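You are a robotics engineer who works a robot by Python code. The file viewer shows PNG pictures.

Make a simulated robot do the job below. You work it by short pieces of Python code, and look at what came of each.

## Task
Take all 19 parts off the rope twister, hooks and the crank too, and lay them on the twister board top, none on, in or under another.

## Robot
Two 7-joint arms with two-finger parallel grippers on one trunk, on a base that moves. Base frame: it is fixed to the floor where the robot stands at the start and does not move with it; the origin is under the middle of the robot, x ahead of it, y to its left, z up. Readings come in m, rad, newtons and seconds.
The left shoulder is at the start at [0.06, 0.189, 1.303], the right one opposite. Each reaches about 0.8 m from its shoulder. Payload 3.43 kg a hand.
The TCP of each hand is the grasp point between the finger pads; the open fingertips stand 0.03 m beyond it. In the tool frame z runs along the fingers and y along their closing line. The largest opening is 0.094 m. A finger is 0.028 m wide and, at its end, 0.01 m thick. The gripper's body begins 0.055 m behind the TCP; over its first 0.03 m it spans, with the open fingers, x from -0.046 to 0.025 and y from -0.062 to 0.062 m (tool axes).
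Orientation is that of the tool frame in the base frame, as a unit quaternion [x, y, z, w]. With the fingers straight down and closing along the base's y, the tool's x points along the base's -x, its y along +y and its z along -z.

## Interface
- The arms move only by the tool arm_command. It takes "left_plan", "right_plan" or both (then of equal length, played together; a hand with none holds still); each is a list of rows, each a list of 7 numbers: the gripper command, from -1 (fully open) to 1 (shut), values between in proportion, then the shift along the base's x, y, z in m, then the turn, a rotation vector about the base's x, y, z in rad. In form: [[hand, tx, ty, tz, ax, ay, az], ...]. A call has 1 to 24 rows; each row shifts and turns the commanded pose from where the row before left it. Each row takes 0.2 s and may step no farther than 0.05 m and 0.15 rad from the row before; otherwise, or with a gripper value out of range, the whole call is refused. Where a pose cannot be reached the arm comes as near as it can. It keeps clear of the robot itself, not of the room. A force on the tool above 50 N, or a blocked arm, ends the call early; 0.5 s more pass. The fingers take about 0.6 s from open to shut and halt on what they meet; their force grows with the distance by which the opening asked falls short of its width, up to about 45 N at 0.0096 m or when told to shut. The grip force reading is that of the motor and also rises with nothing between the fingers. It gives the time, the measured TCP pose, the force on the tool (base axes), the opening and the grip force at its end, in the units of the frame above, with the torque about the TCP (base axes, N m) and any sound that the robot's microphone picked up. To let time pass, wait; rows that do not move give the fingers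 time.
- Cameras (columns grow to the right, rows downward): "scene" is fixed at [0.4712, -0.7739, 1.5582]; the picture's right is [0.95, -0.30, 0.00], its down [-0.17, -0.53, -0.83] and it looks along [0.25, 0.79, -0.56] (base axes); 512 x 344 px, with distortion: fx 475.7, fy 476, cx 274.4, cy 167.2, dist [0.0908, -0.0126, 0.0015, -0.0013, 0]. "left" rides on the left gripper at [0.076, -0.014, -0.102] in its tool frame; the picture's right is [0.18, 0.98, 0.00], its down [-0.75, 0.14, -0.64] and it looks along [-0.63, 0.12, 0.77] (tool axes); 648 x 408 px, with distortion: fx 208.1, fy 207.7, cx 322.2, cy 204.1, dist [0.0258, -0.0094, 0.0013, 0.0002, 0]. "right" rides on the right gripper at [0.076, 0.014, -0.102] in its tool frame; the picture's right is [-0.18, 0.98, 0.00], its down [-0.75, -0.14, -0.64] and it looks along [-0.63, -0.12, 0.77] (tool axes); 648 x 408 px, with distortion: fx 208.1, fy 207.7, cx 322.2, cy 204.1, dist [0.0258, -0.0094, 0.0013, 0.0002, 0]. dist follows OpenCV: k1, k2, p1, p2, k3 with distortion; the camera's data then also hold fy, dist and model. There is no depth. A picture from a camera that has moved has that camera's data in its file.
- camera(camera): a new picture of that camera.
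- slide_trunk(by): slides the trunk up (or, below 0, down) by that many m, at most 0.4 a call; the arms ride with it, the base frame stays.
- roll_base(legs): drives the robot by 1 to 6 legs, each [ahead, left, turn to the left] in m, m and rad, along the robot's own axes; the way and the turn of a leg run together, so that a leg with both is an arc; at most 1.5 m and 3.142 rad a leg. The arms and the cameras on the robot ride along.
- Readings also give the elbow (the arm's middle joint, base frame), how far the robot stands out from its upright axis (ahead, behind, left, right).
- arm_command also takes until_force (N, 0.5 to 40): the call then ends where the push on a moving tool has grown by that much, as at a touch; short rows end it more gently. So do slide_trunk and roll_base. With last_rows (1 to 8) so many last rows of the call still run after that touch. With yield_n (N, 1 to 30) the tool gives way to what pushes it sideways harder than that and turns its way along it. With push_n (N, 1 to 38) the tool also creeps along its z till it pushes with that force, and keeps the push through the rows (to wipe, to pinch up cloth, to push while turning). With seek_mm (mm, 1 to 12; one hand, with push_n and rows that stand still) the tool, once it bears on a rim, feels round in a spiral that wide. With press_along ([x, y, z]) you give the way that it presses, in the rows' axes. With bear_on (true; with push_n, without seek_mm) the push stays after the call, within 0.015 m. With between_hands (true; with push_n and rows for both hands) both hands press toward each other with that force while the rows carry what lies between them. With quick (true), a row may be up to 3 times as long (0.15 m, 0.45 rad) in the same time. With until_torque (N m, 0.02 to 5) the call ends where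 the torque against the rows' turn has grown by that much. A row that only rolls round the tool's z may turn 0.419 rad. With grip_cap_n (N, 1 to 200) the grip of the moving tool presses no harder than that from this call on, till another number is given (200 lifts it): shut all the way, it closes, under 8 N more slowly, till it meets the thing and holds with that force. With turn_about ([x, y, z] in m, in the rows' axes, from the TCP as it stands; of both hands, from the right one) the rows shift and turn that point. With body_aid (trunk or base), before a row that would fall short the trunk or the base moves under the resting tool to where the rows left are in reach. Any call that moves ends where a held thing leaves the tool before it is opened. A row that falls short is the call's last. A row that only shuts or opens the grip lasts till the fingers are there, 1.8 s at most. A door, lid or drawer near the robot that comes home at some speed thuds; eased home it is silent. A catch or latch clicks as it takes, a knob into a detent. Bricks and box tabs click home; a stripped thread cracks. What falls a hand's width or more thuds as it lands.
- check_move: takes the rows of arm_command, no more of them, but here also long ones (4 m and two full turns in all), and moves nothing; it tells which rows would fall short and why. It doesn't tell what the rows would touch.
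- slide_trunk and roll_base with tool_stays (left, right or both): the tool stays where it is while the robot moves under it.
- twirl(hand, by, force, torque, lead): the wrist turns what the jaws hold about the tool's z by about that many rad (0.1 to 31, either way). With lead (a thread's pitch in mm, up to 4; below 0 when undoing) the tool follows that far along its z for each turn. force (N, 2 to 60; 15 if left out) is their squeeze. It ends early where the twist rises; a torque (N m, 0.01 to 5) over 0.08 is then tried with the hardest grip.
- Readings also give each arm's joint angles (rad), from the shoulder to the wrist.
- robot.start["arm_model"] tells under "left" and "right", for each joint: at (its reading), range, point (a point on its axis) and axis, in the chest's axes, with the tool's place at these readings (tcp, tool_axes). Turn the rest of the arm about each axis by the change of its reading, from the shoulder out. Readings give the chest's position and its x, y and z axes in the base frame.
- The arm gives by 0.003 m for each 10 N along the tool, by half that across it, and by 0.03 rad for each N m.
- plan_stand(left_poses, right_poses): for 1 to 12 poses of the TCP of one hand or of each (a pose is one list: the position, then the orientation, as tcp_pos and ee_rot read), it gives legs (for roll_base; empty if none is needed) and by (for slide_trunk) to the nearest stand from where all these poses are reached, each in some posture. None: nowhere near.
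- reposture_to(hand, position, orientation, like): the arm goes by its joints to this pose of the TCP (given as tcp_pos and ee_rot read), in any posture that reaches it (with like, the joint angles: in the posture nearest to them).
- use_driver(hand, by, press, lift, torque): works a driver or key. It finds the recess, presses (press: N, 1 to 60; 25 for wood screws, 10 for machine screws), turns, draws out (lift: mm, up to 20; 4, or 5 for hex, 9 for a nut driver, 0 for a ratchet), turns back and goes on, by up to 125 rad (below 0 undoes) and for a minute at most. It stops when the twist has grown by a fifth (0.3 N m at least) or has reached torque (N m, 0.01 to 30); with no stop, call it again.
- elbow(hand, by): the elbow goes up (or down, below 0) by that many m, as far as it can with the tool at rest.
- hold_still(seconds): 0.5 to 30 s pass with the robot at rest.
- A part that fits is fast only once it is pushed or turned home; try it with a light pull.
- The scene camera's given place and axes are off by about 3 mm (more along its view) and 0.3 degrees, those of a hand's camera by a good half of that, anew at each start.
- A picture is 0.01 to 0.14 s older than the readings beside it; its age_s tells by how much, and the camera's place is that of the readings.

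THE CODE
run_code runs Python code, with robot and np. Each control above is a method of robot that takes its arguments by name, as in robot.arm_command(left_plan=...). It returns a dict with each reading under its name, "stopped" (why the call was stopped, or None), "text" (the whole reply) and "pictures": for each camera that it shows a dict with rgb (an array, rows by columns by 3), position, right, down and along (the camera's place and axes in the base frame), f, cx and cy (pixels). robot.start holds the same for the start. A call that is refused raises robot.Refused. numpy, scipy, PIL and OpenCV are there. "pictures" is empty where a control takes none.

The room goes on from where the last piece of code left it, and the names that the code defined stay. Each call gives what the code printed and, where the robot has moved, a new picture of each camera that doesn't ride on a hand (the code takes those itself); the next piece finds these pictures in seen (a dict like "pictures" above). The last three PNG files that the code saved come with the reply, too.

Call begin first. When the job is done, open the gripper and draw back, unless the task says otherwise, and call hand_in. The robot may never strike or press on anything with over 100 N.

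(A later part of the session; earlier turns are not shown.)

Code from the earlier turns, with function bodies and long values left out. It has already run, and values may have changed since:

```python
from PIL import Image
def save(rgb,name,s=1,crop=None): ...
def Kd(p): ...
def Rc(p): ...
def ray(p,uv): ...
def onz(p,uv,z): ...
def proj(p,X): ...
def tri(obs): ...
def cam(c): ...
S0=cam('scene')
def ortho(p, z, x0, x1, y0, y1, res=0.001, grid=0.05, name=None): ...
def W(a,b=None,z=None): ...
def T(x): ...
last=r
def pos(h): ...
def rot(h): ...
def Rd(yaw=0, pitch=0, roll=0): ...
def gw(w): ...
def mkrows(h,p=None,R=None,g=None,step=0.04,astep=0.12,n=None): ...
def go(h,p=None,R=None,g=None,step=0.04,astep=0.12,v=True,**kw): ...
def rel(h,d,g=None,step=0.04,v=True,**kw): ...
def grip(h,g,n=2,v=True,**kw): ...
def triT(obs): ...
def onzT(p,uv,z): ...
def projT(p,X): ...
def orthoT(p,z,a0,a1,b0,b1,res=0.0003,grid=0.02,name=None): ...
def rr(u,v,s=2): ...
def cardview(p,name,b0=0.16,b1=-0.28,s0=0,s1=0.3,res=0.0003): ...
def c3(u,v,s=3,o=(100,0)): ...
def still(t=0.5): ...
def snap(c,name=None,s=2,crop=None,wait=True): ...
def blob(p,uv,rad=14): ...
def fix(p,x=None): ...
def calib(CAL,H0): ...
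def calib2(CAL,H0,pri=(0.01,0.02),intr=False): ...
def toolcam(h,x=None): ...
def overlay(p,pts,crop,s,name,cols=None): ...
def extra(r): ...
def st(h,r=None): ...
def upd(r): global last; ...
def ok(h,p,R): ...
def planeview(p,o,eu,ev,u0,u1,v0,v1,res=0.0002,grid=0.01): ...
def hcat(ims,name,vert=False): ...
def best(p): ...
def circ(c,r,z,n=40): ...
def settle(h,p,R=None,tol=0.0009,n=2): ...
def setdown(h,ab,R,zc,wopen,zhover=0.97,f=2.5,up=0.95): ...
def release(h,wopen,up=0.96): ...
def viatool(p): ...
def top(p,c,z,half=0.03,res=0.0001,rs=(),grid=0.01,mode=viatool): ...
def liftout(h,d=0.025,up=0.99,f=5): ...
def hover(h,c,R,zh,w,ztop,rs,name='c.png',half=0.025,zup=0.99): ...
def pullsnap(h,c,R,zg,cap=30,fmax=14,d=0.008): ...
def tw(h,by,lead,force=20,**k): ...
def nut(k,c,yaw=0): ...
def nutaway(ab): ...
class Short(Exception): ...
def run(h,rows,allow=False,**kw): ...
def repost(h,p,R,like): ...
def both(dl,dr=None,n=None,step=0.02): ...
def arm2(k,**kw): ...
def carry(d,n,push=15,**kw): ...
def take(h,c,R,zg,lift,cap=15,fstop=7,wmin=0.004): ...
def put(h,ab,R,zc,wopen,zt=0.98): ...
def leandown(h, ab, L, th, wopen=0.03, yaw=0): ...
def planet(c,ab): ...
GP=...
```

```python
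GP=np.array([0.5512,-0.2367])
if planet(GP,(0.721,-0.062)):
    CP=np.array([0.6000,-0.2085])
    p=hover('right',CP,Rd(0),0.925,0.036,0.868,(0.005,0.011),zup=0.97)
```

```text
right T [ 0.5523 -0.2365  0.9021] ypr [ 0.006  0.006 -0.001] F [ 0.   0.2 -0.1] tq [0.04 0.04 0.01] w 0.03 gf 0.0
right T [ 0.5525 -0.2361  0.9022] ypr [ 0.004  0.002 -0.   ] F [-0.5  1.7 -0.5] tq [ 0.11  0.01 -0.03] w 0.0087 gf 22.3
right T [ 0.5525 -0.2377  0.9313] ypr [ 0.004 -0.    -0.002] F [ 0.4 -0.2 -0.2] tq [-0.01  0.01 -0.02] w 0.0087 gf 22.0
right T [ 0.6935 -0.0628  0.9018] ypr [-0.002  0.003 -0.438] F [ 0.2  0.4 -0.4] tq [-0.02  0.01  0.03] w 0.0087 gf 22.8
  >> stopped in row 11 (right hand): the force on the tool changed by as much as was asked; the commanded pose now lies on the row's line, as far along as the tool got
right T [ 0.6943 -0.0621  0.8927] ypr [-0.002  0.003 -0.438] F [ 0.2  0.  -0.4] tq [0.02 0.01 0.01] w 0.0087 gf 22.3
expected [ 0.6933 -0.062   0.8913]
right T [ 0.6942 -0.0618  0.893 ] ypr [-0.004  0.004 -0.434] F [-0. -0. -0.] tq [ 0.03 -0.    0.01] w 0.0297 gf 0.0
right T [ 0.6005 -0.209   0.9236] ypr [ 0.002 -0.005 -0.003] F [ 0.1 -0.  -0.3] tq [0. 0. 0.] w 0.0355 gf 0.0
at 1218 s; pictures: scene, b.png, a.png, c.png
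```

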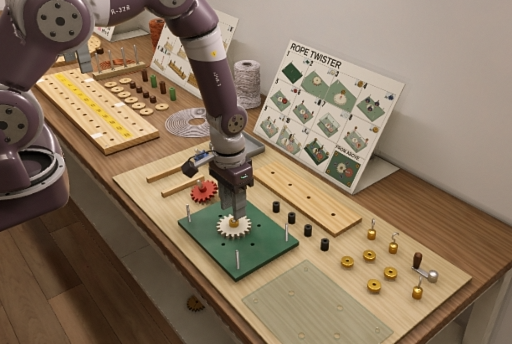

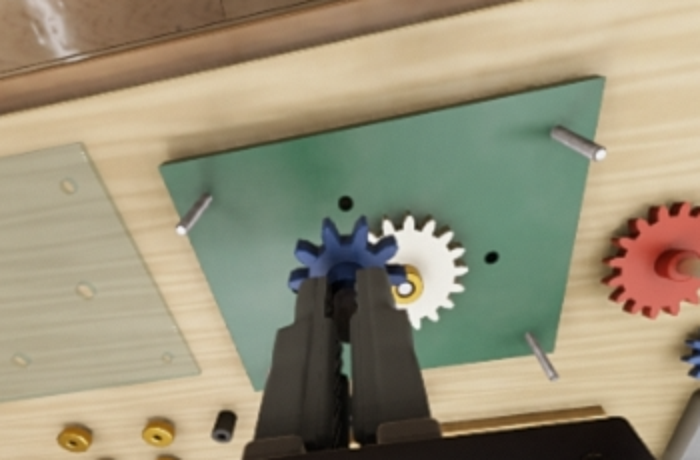

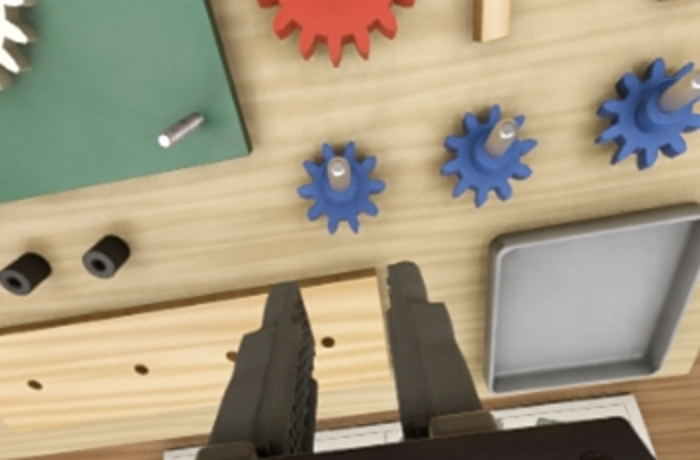

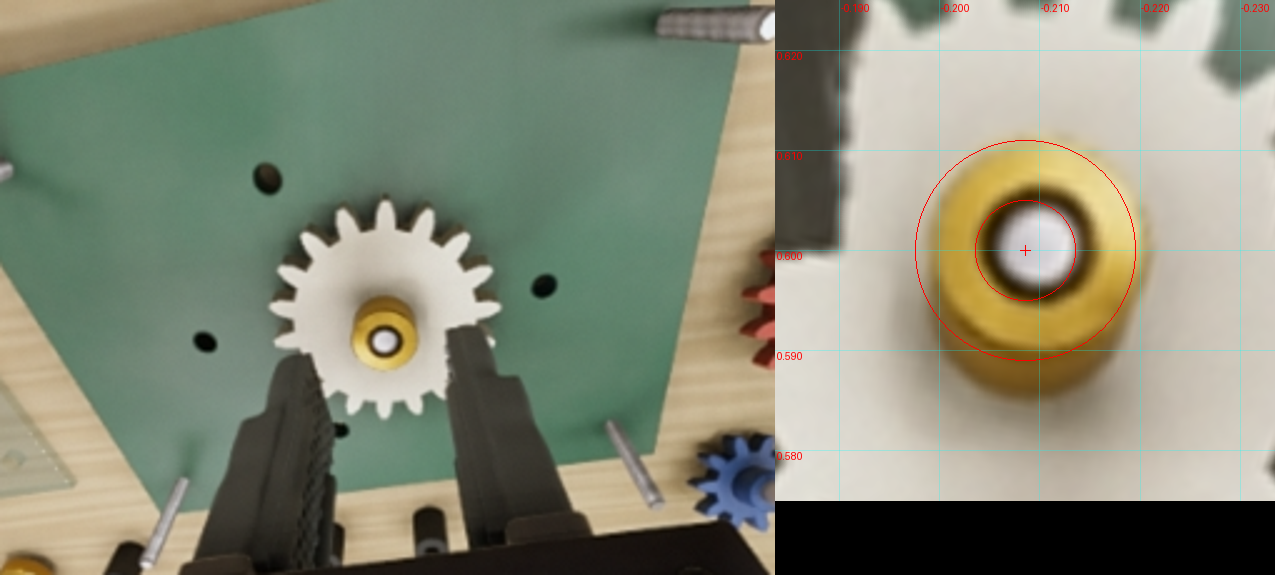

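```python
CP=np.array([0.6003,-0.2094])
go('right',[*CP,0.897],Rd(0),step=0.005,until_force=5,v=False)
go('right',[*CP,0.8905],Rd(0),step=0.002,until_force=4,v=False);settle('right',[*CP,0.8905],Rd(0),n=1)
grip('right',1,n=6,grip_cap_n=30,v=False);still();st('right')
p0=snap('right')
for i in range(4):
    r=run('right',[[1,0,0,0.001,0,0,0],[1,0,0,0,0,0,0],[1,0,0,0,0,0,0],[1,0,0,0,0,0,0]],allow=True);st('right')
    if abs(last['right_mean force'][2])>8: break
p=snap('right')
hcat([Image.fromarray(q['rgb']).crop((130,0,520,250)).resize((780,500),Image.BICUBIC) for q in (p0,p)],'a.png')
```

```text
right T [ 0.6    -0.2086  0.8903] ypr [-0.004 -0.004 -0.001] F [-0.1 -0.4 -0.2] tq [-0.01  0.    0.  ] w 0.0355 gf 0.0
right T [ 0.6    -0.2085  0.89  ] ypr [-0.004  0.002  0.002] F [-0.4  2.3 -0.1] tq [0.08 0.03 0.  ] w 0.0206 gf 26.9
right T [ 0.6    -0.2085  0.8901] ypr [-0.004  0.002  0.002] F [-0.7  2.   0.1] tq [ 0.09  0.01 -0.01] w 0.0206 gf 26.6
right T [ 0.6002 -0.2088  0.8913] ypr [-0.004  0.002  0.002] F [-1.   2.1 -0.4] tq [0.08 0.03 0.02] w 0.0206 gf 26.0
right T [ 0.6009 -0.2078  0.8923] ypr [-0.004  0.002 -0.   ] F [0.3 0.1 0. ] tq [-0.01 -0.02  0.02] w 0.0206 gf 26.6
right T [ 0.5994 -0.2091  0.8932] ypr [-0.004  0.002 -0.   ] F [ 0.5  1.2 -0.7] tq [ 0.04 -0.03  0.04] w 0.0206 gf 26.6
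at 1229 s; pictures: scene, a.png
```

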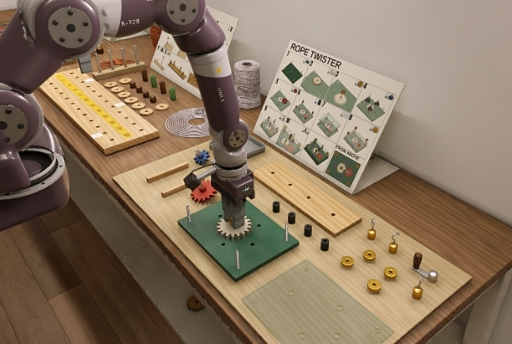

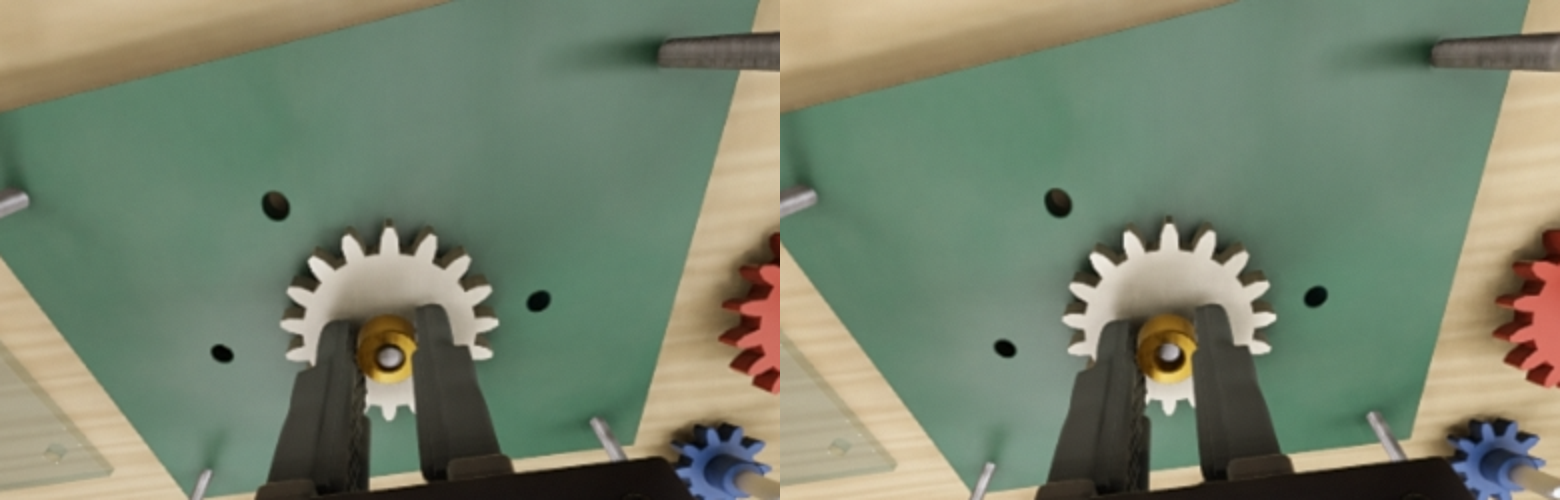

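```python
r=rel('right',[0,0,0.018],step=0.003,until_force=5);still();st('right')
assert not r['stopped']
put('right',(0.724,-0.146),Rd(0),0.864,0.033)
p=hover('right',CP,Rd(0),0.925,0.094,0.857,(0.005,0.041),zup=0.97,half=0.05)
```

```text
right T [ 0.5999 -0.2095  0.9115] ypr [-0.004  0.002 -0.   ] F [-0.2 -0.5  0.1] tq [ 0.    0.01 -0.03] w 0.0206 gf 27.5
right T [ 0.6    -0.2096  0.9112] ypr [-0.004  0.002 -0.   ] F [-0.  -0.1 -0.3] tq [ 0.04  0.01 -0.02] w 0.0206 gf 26.5
right T [ 0.7242 -0.1464  0.8749] ypr [0.004 0.    0.002] F [-0.4 -0.6 -0.3] tq [0.01 0.01 0.  ] w 0.0206 gf 26.1
  >> stopped in row 13 (right hand): the force on the tool changed by as much as was asked; the commanded pose now lies on the row's line, as far along as the tool got
right T [ 0.7235 -0.1465  0.8633] ypr [0.004 0.    0.002] F [-0.7  0.4  0.5] tq [ 0.03 -0.   -0.01] w 0.0206 gf 26.7
right T [ 0.7234 -0.1465  0.8633] ypr [0.004 0.    0.002] F [-0.2 -0.1 -0.1] tq [ 0.02 -0.03  0.01] w 0.0206 gf 26.6
right T [ 0.7233 -0.1466  0.8635] ypr [ 0.004 -0.001  0.004] F [ 0.1  0.2 -0. ] tq [-0.   -0.03  0.01] w 0.0328 gf 0.0
right T [ 0.6005 -0.2105  0.9264] ypr [0.001 0.004 0.001] F [0.3 0.4 0.1] tq [-0.01 -0.03  0.  ] w 0.0941 gf 0.0
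at 1251 s; pictures: scene, b.png, a.png, c.png
```

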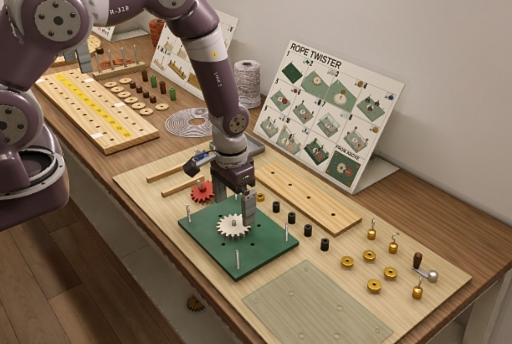

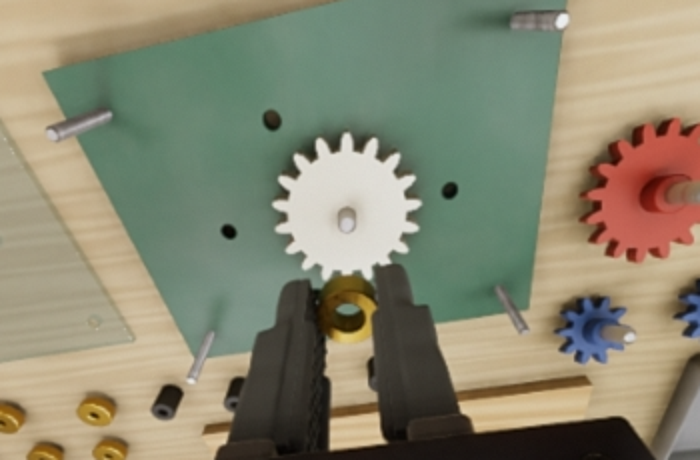

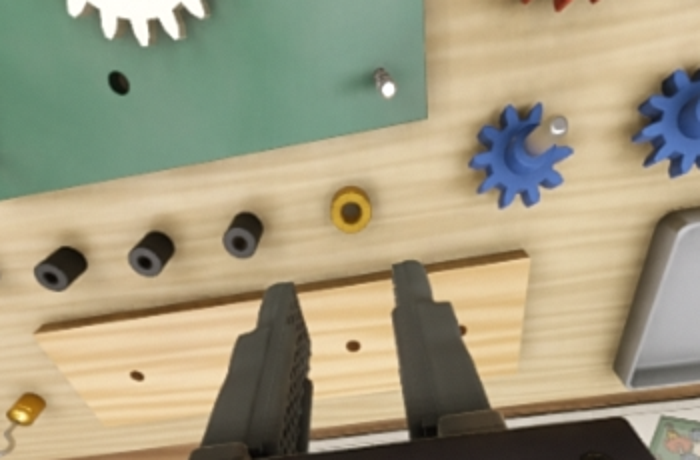

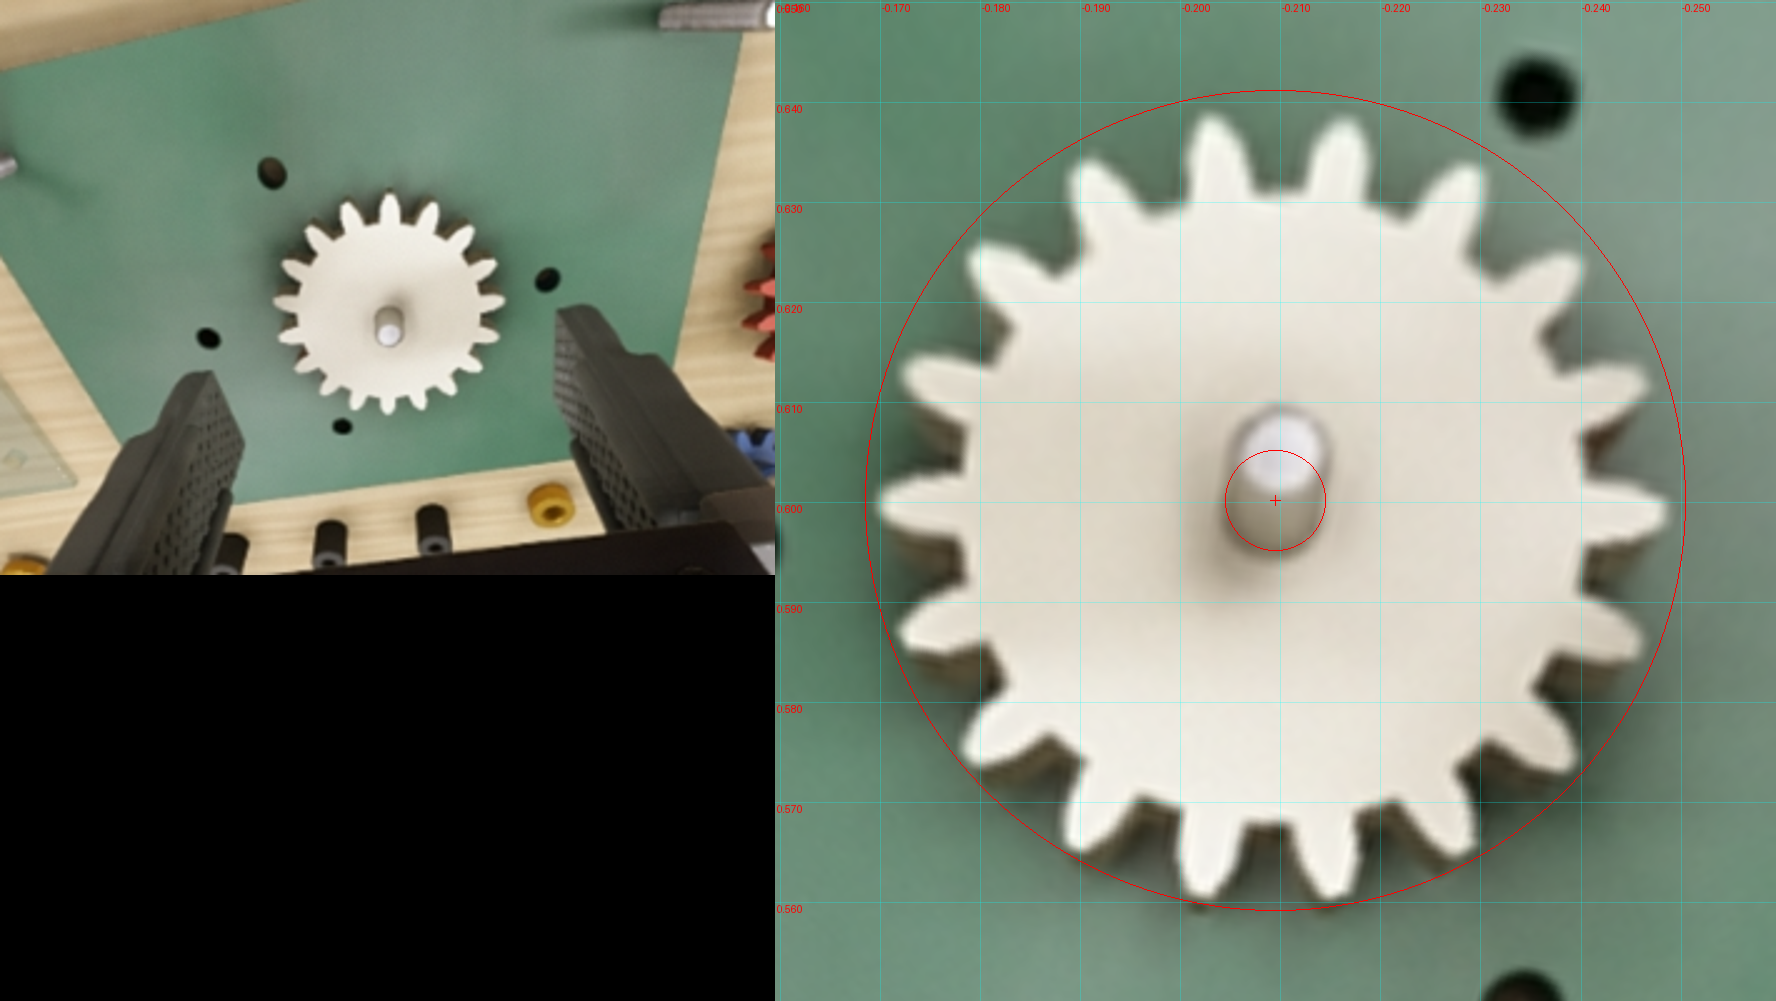

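```python
CP=np.array([0.5997,-0.2092]);RS=Rd(0.87)
go('right',[*CP,0.94],v=False);go('right',[*CP,0.94],RS,v=False);go('right',[*CP,0.905],RS,v=False,step=0.012)
good=take('right',CP,RS,0.8790,0.03,cap=20,wmin=0.07)
print(good,last['right_joint angles'])
snap('right','a.png',2,(130,0,520,250));
```

```text
right T [ 0.5998 -0.2096  0.879 ] ypr [ 0.872 -0.004  0.001] F [-0.4 -0.1  0.1] tq [-0.03  0.01  0.02] w 0.0941 gf 0.0
right T [ 0.599  -0.2093  0.8781] ypr [ 0.872 -0.002  0.001] F [-2.9  0.2  0.1] tq [-0.03  0.07  0.04] w 0.0764 gf 17.2
right T [ 0.5996 -0.2089  0.9067] ypr [ 0.872 -0.004  0.001] F [ 0.3 -0.1 -0.4] tq [ 0.03  0.01 -0.03] w 0.0764 gf 17.0
True [0.11, 0.737, 0.571, 1.609, 0.0, 0.222, -0.979]
at 1264 s; pictures: scene, a.png
```

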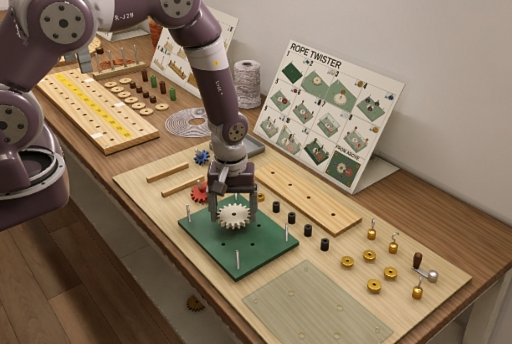

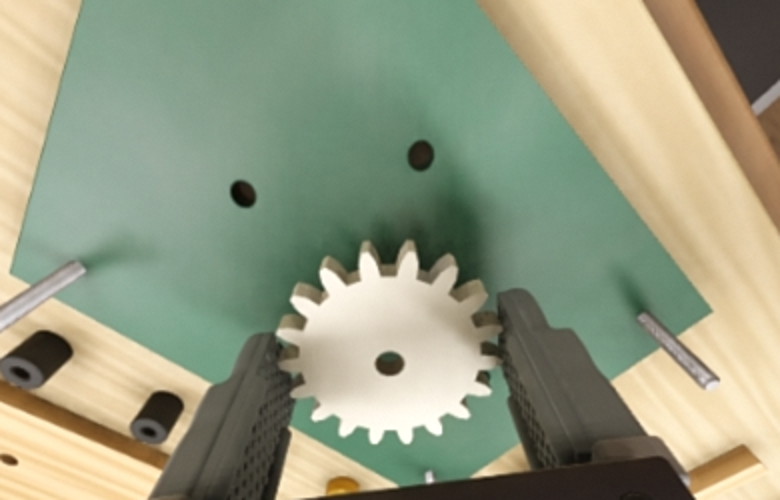

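```python
go('right',[*CP,0.96],v=False,step=0.02)
go('right',[0.534,-0.046,0.96],RS,v=False,step=0.02);print(last['right_joint angles'])
snap('right','b.png',2,(130,0,520,250))
go('right',[0.534,-0.046,0.90],RS,v=False,step=0.012);still();st('right')
r=go('right',[0.534,-0.046,0.870],RS,step=0.003,until_force=3);still();print(last['right_joint angles'])
assert not r['stopped']
r=go('right',[0.534,-0.046,0.857],step=0.001,until_force=2.5);still();st('right')
snap('right','a.png',2,(130,0,520,250));
```

```text
[-0.386, 0.496, 0.607, 1.833, 0.007, 0.209, -0.49]
right T [ 0.5341 -0.0455  0.8984] ypr [ 0.869  0.005 -0.004] F [-0.   0.2 -0.6] tq [ 0.02  0.02 -0.02] w 0.0764 gf 17.2
right T [ 0.5335 -0.0459  0.8702] ypr [ 0.869 -0.004  0.001] F [ 0.1  0.2 -1.1] tq [ 0.02 -0.01 -0.01] w 0.0764 gf 17.3
[-0.394, 0.764, 0.681, 1.646, -0.058, 0.047, -0.417]
  >> stopped in row 11 (right hand): the force on the tool changed by as much as was asked; the commanded pose now lies on the row's line, as far along as the tool got
right T [ 0.5334 -0.0457  0.8631] ypr [ 0.869 -0.004  0.001] F [ 0.2  0.8 -0.6] tq [ 0.01  0.01 -0.01] w 0.0764 gf 17.7
right T [ 0.5335 -0.0456  0.8632] ypr [ 0.869 -0.004  0.001] F [-0.1 -0.1 -0.4] tq [-0.01 -0.04 -0.07] w 0.0764 gf 17.7
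at 1277 s; pictures: scene, b.png, a.png
```

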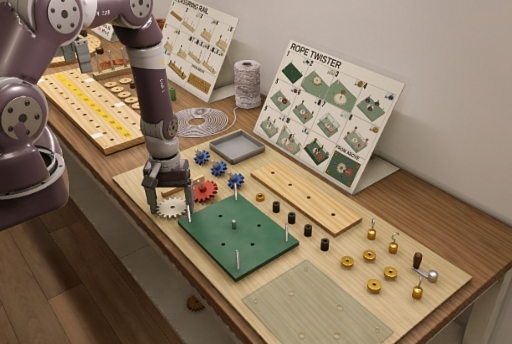

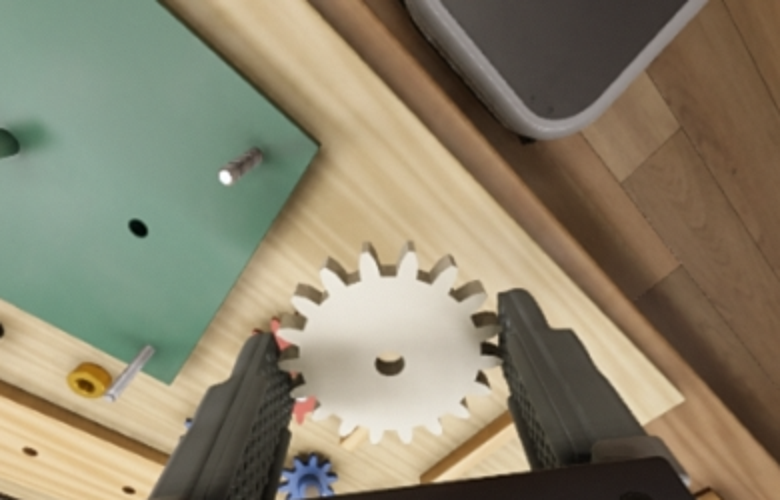

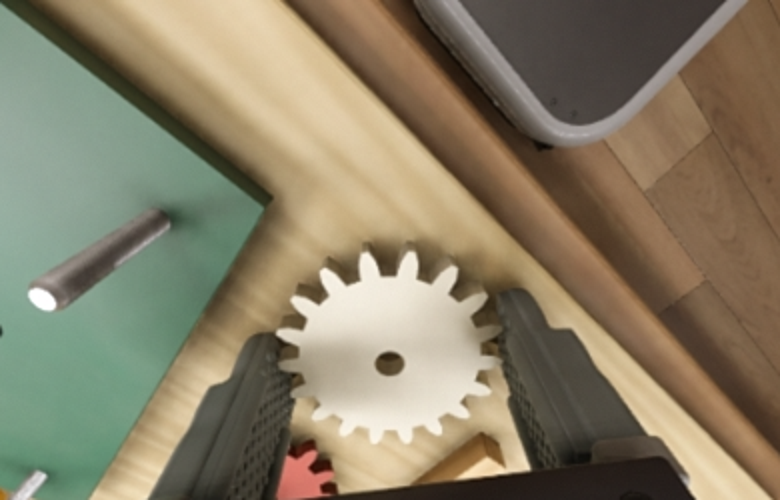

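```python
release('right',0.088,up=1.0)
go('right',[0.62,-0.02,1.08],Rd(0),g=-1)
F1=snap('right')
go('right',[0.64,-0.25,1.08],Rd(0));F2=snap('right')
go('right',[0.66,-0.45,1.08],Rd(0,0.1));F3=snap('right')
orthoT(best(F1),0.838,0.46,0.82,-0.20,0.19,0.0004,0.05,'a.png')
orthoT(best(F2),0.838,0.46,0.88,-0.45,-0.05,0.0004,0.05,'b.png')
orthoT(best(F3),0.838,0.46,0.92,-0.66,-0.28,0.0004,0.05,'c.png')
```

```text
right T [ 0.5332 -0.0453  0.863 ] ypr [ 0.869 -0.003  0.002] F [ 0.5 -1.   1.5] tq [ 0.    0.03 -0.01] w 0.0884 gf 0.1
right T [ 0.6195 -0.0199  1.0805] ypr [-0.004 -0.004  0.001] F [ 0.3 -0.5  0.6] tq [-0.02  0.01  0.01] w 0.094 gf 0.2
right T [ 0.6412 -0.2484  1.0817] ypr [0.001 0.    0.   ] F [-1.3  0.2 -0.2] tq [-0.    0.02  0.01] w 0.094 gf 0.0
right T [ 0.6589 -0.4526  1.0781] ypr [ 0.001  0.003 -0.098] F [-0.6 -0.9 -0.3] tq [ 0.    0.01 -0.01] w 0.094 gf 0.1
at 1288 s; pictures: scene, a.png, b.png, c.png
```

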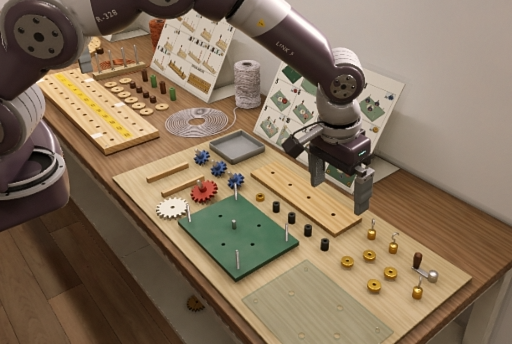

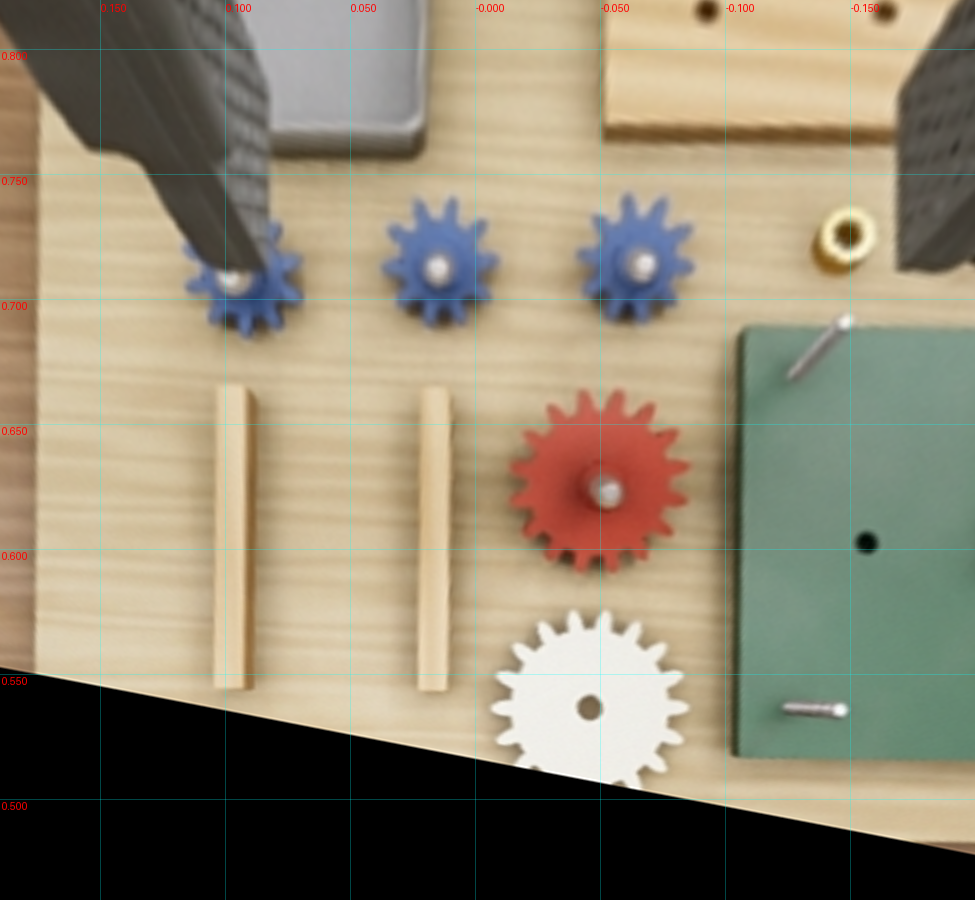

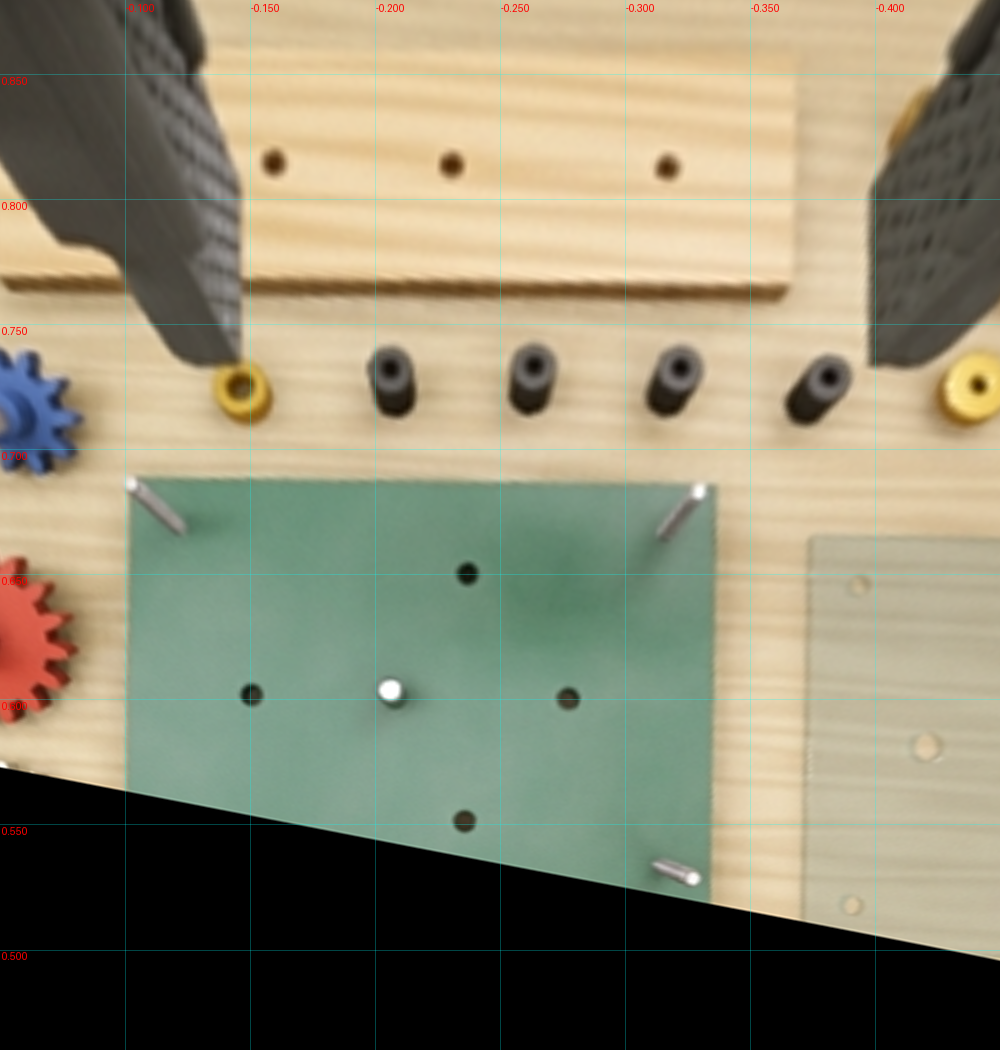

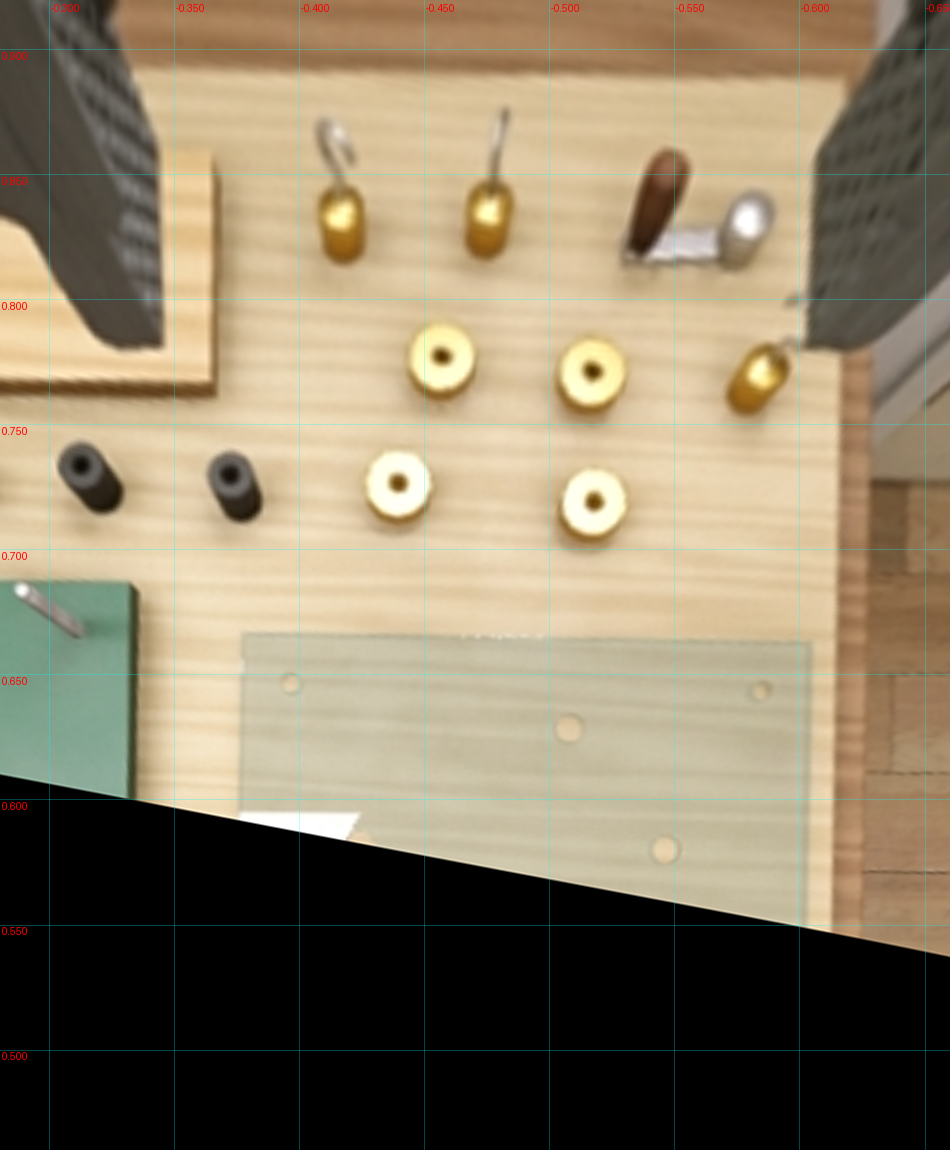

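```python
go('right',[0.54,-0.27,1.12],Rd(0));F4=snap('right');orthoT(best(F4),0.835,0.44,0.70,-0.66,0.06,0.0005,0.05,'a.png')
go('right',[0.47,-0.12,1.16],Rd(0))
r=upd(robot.roll_base(legs=[[-0.15,0,0]]));extra(r)
s1=snap('scene');still(5);s2=snap('scene');st('left');st('right')
save(s2['rgb'],'b.png',4,(100,110,490,344))
hcat([Image.fromarray(S0['rgb']).resize((768,516)),Image.fromarray(s2['rgb']).resize((768,516))],'c.png')
print(np.abs(s1['rgb'].astype(int)-s2['rgb'])[130:,130:].max())
```

```text
right T [ 0.541  -0.2686  1.1195] ypr [-0.001 -0.007 -0.003] F [ 1.1 -0.1  0.3] tq [-0.02  0.01  0.02] w 0.094 gf 0.1
right T [ 0.4672 -0.1212  1.162 ] ypr [0.004 0.002 0.002] F [ 0.1 -0.6  0.6] tq [-0.   -0.01 -0.02] w 0.094 gf 0.1
left T [0.3639 0.3456 1.1104] ypr [0.006 0.002 0.002] F [-0.1  0.3 -0.1] tq [ 0.02 -0.02 -0.01] w 0.094 gf 0.1
right T [ 0.3137 -0.1222  1.1633] ypr [0.004 0.002 0.002] F [-0.1  0.   0.5] tq [ 0.01 -0.    0.01] w 0.094 gf 0.1
5
at 1301 s; pictures: scene, a.png, b.png, c.png
```

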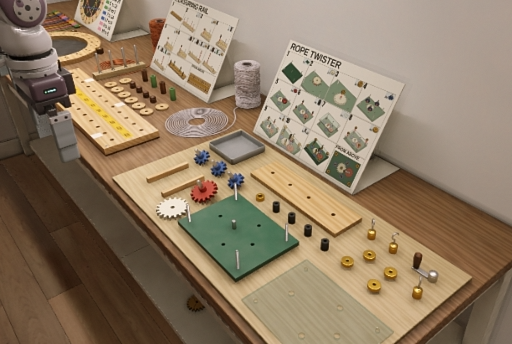

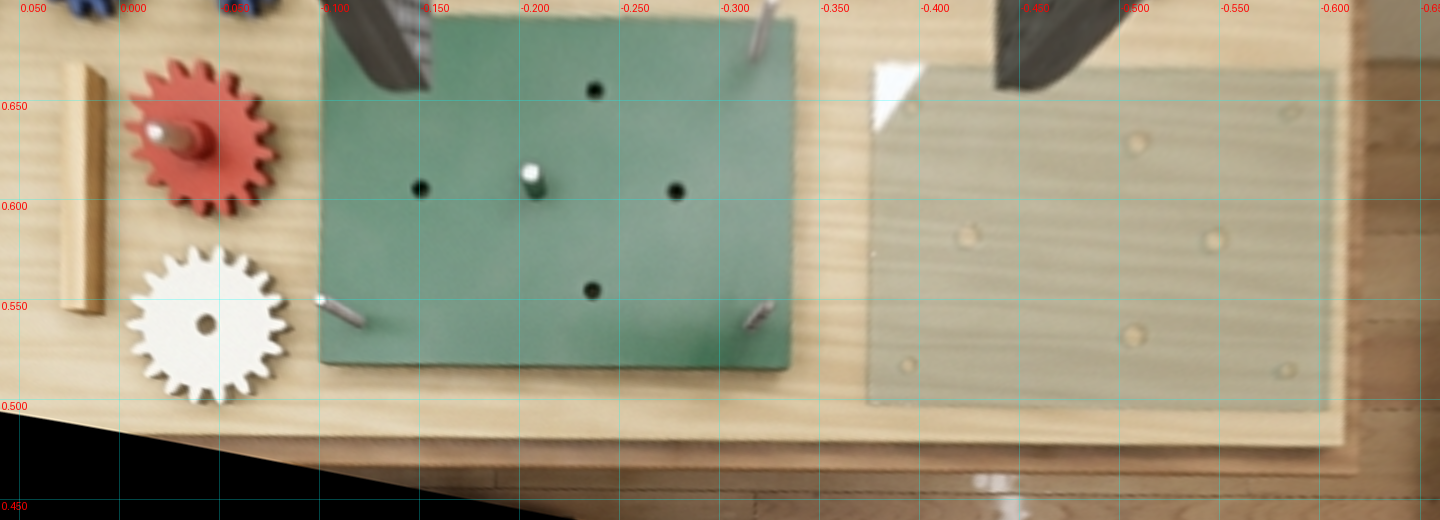

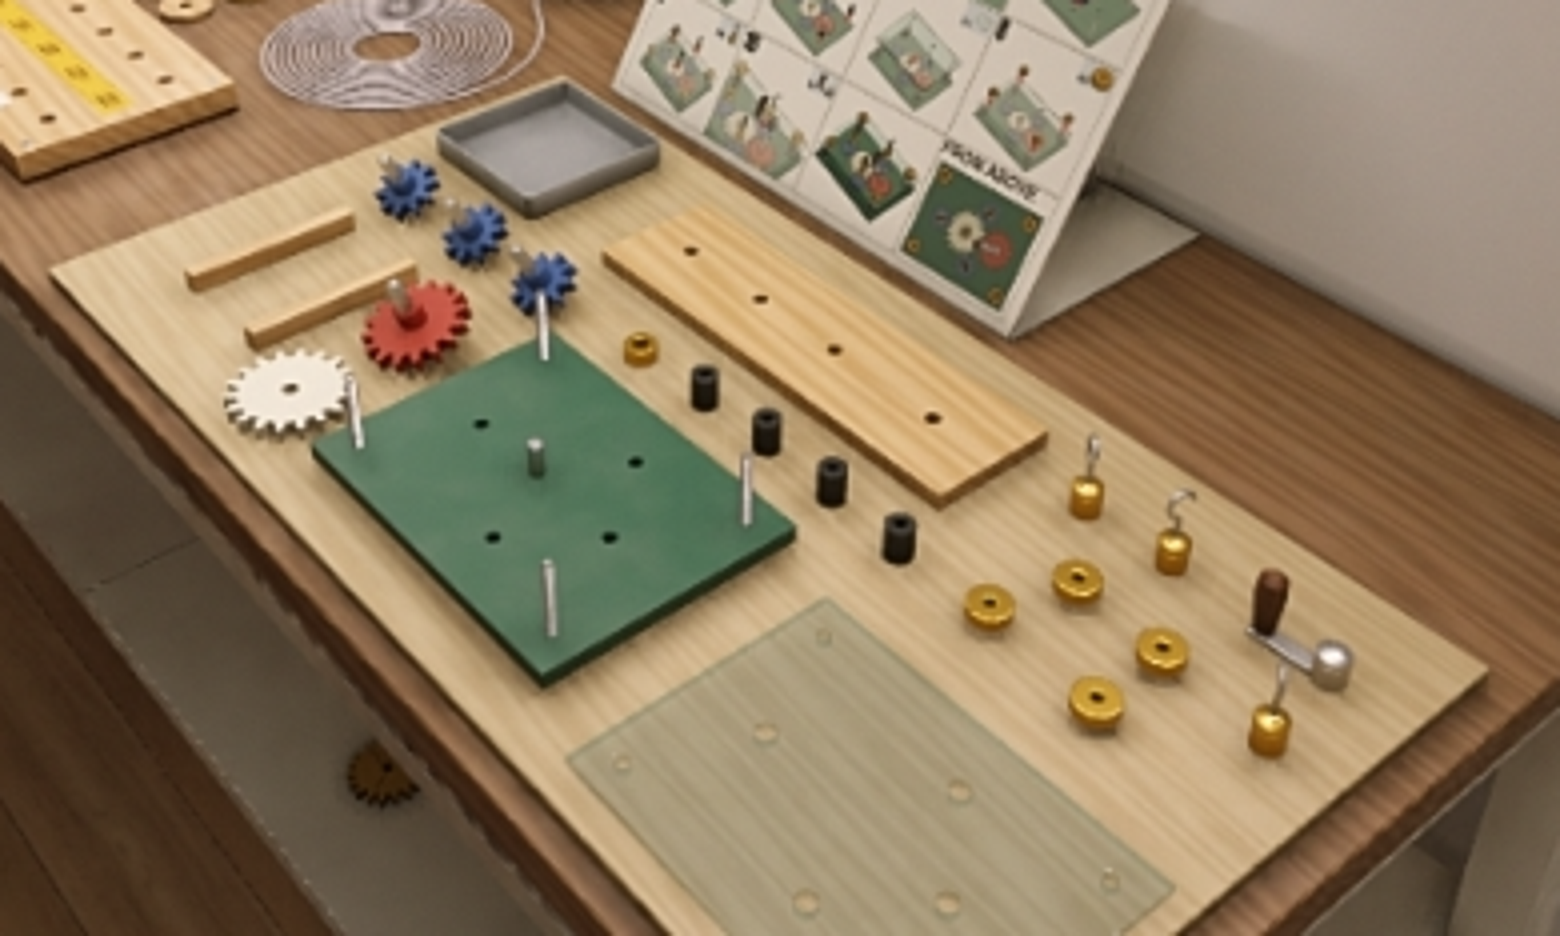

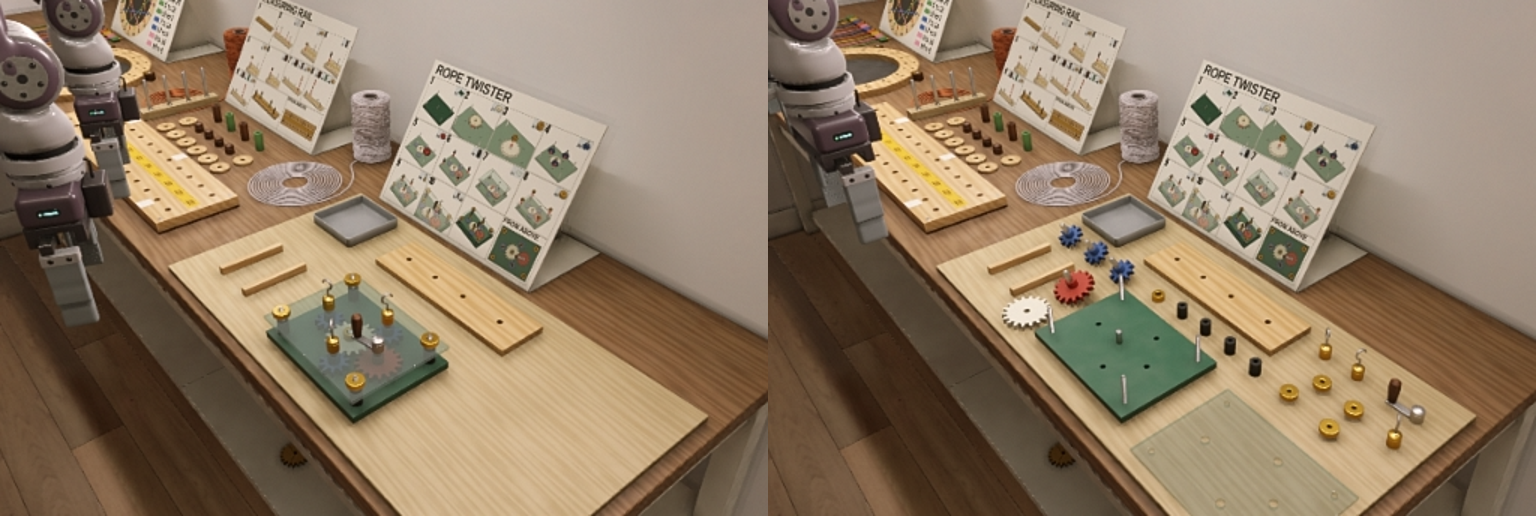

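Request:
hand_in()

```text
Handed in.
```

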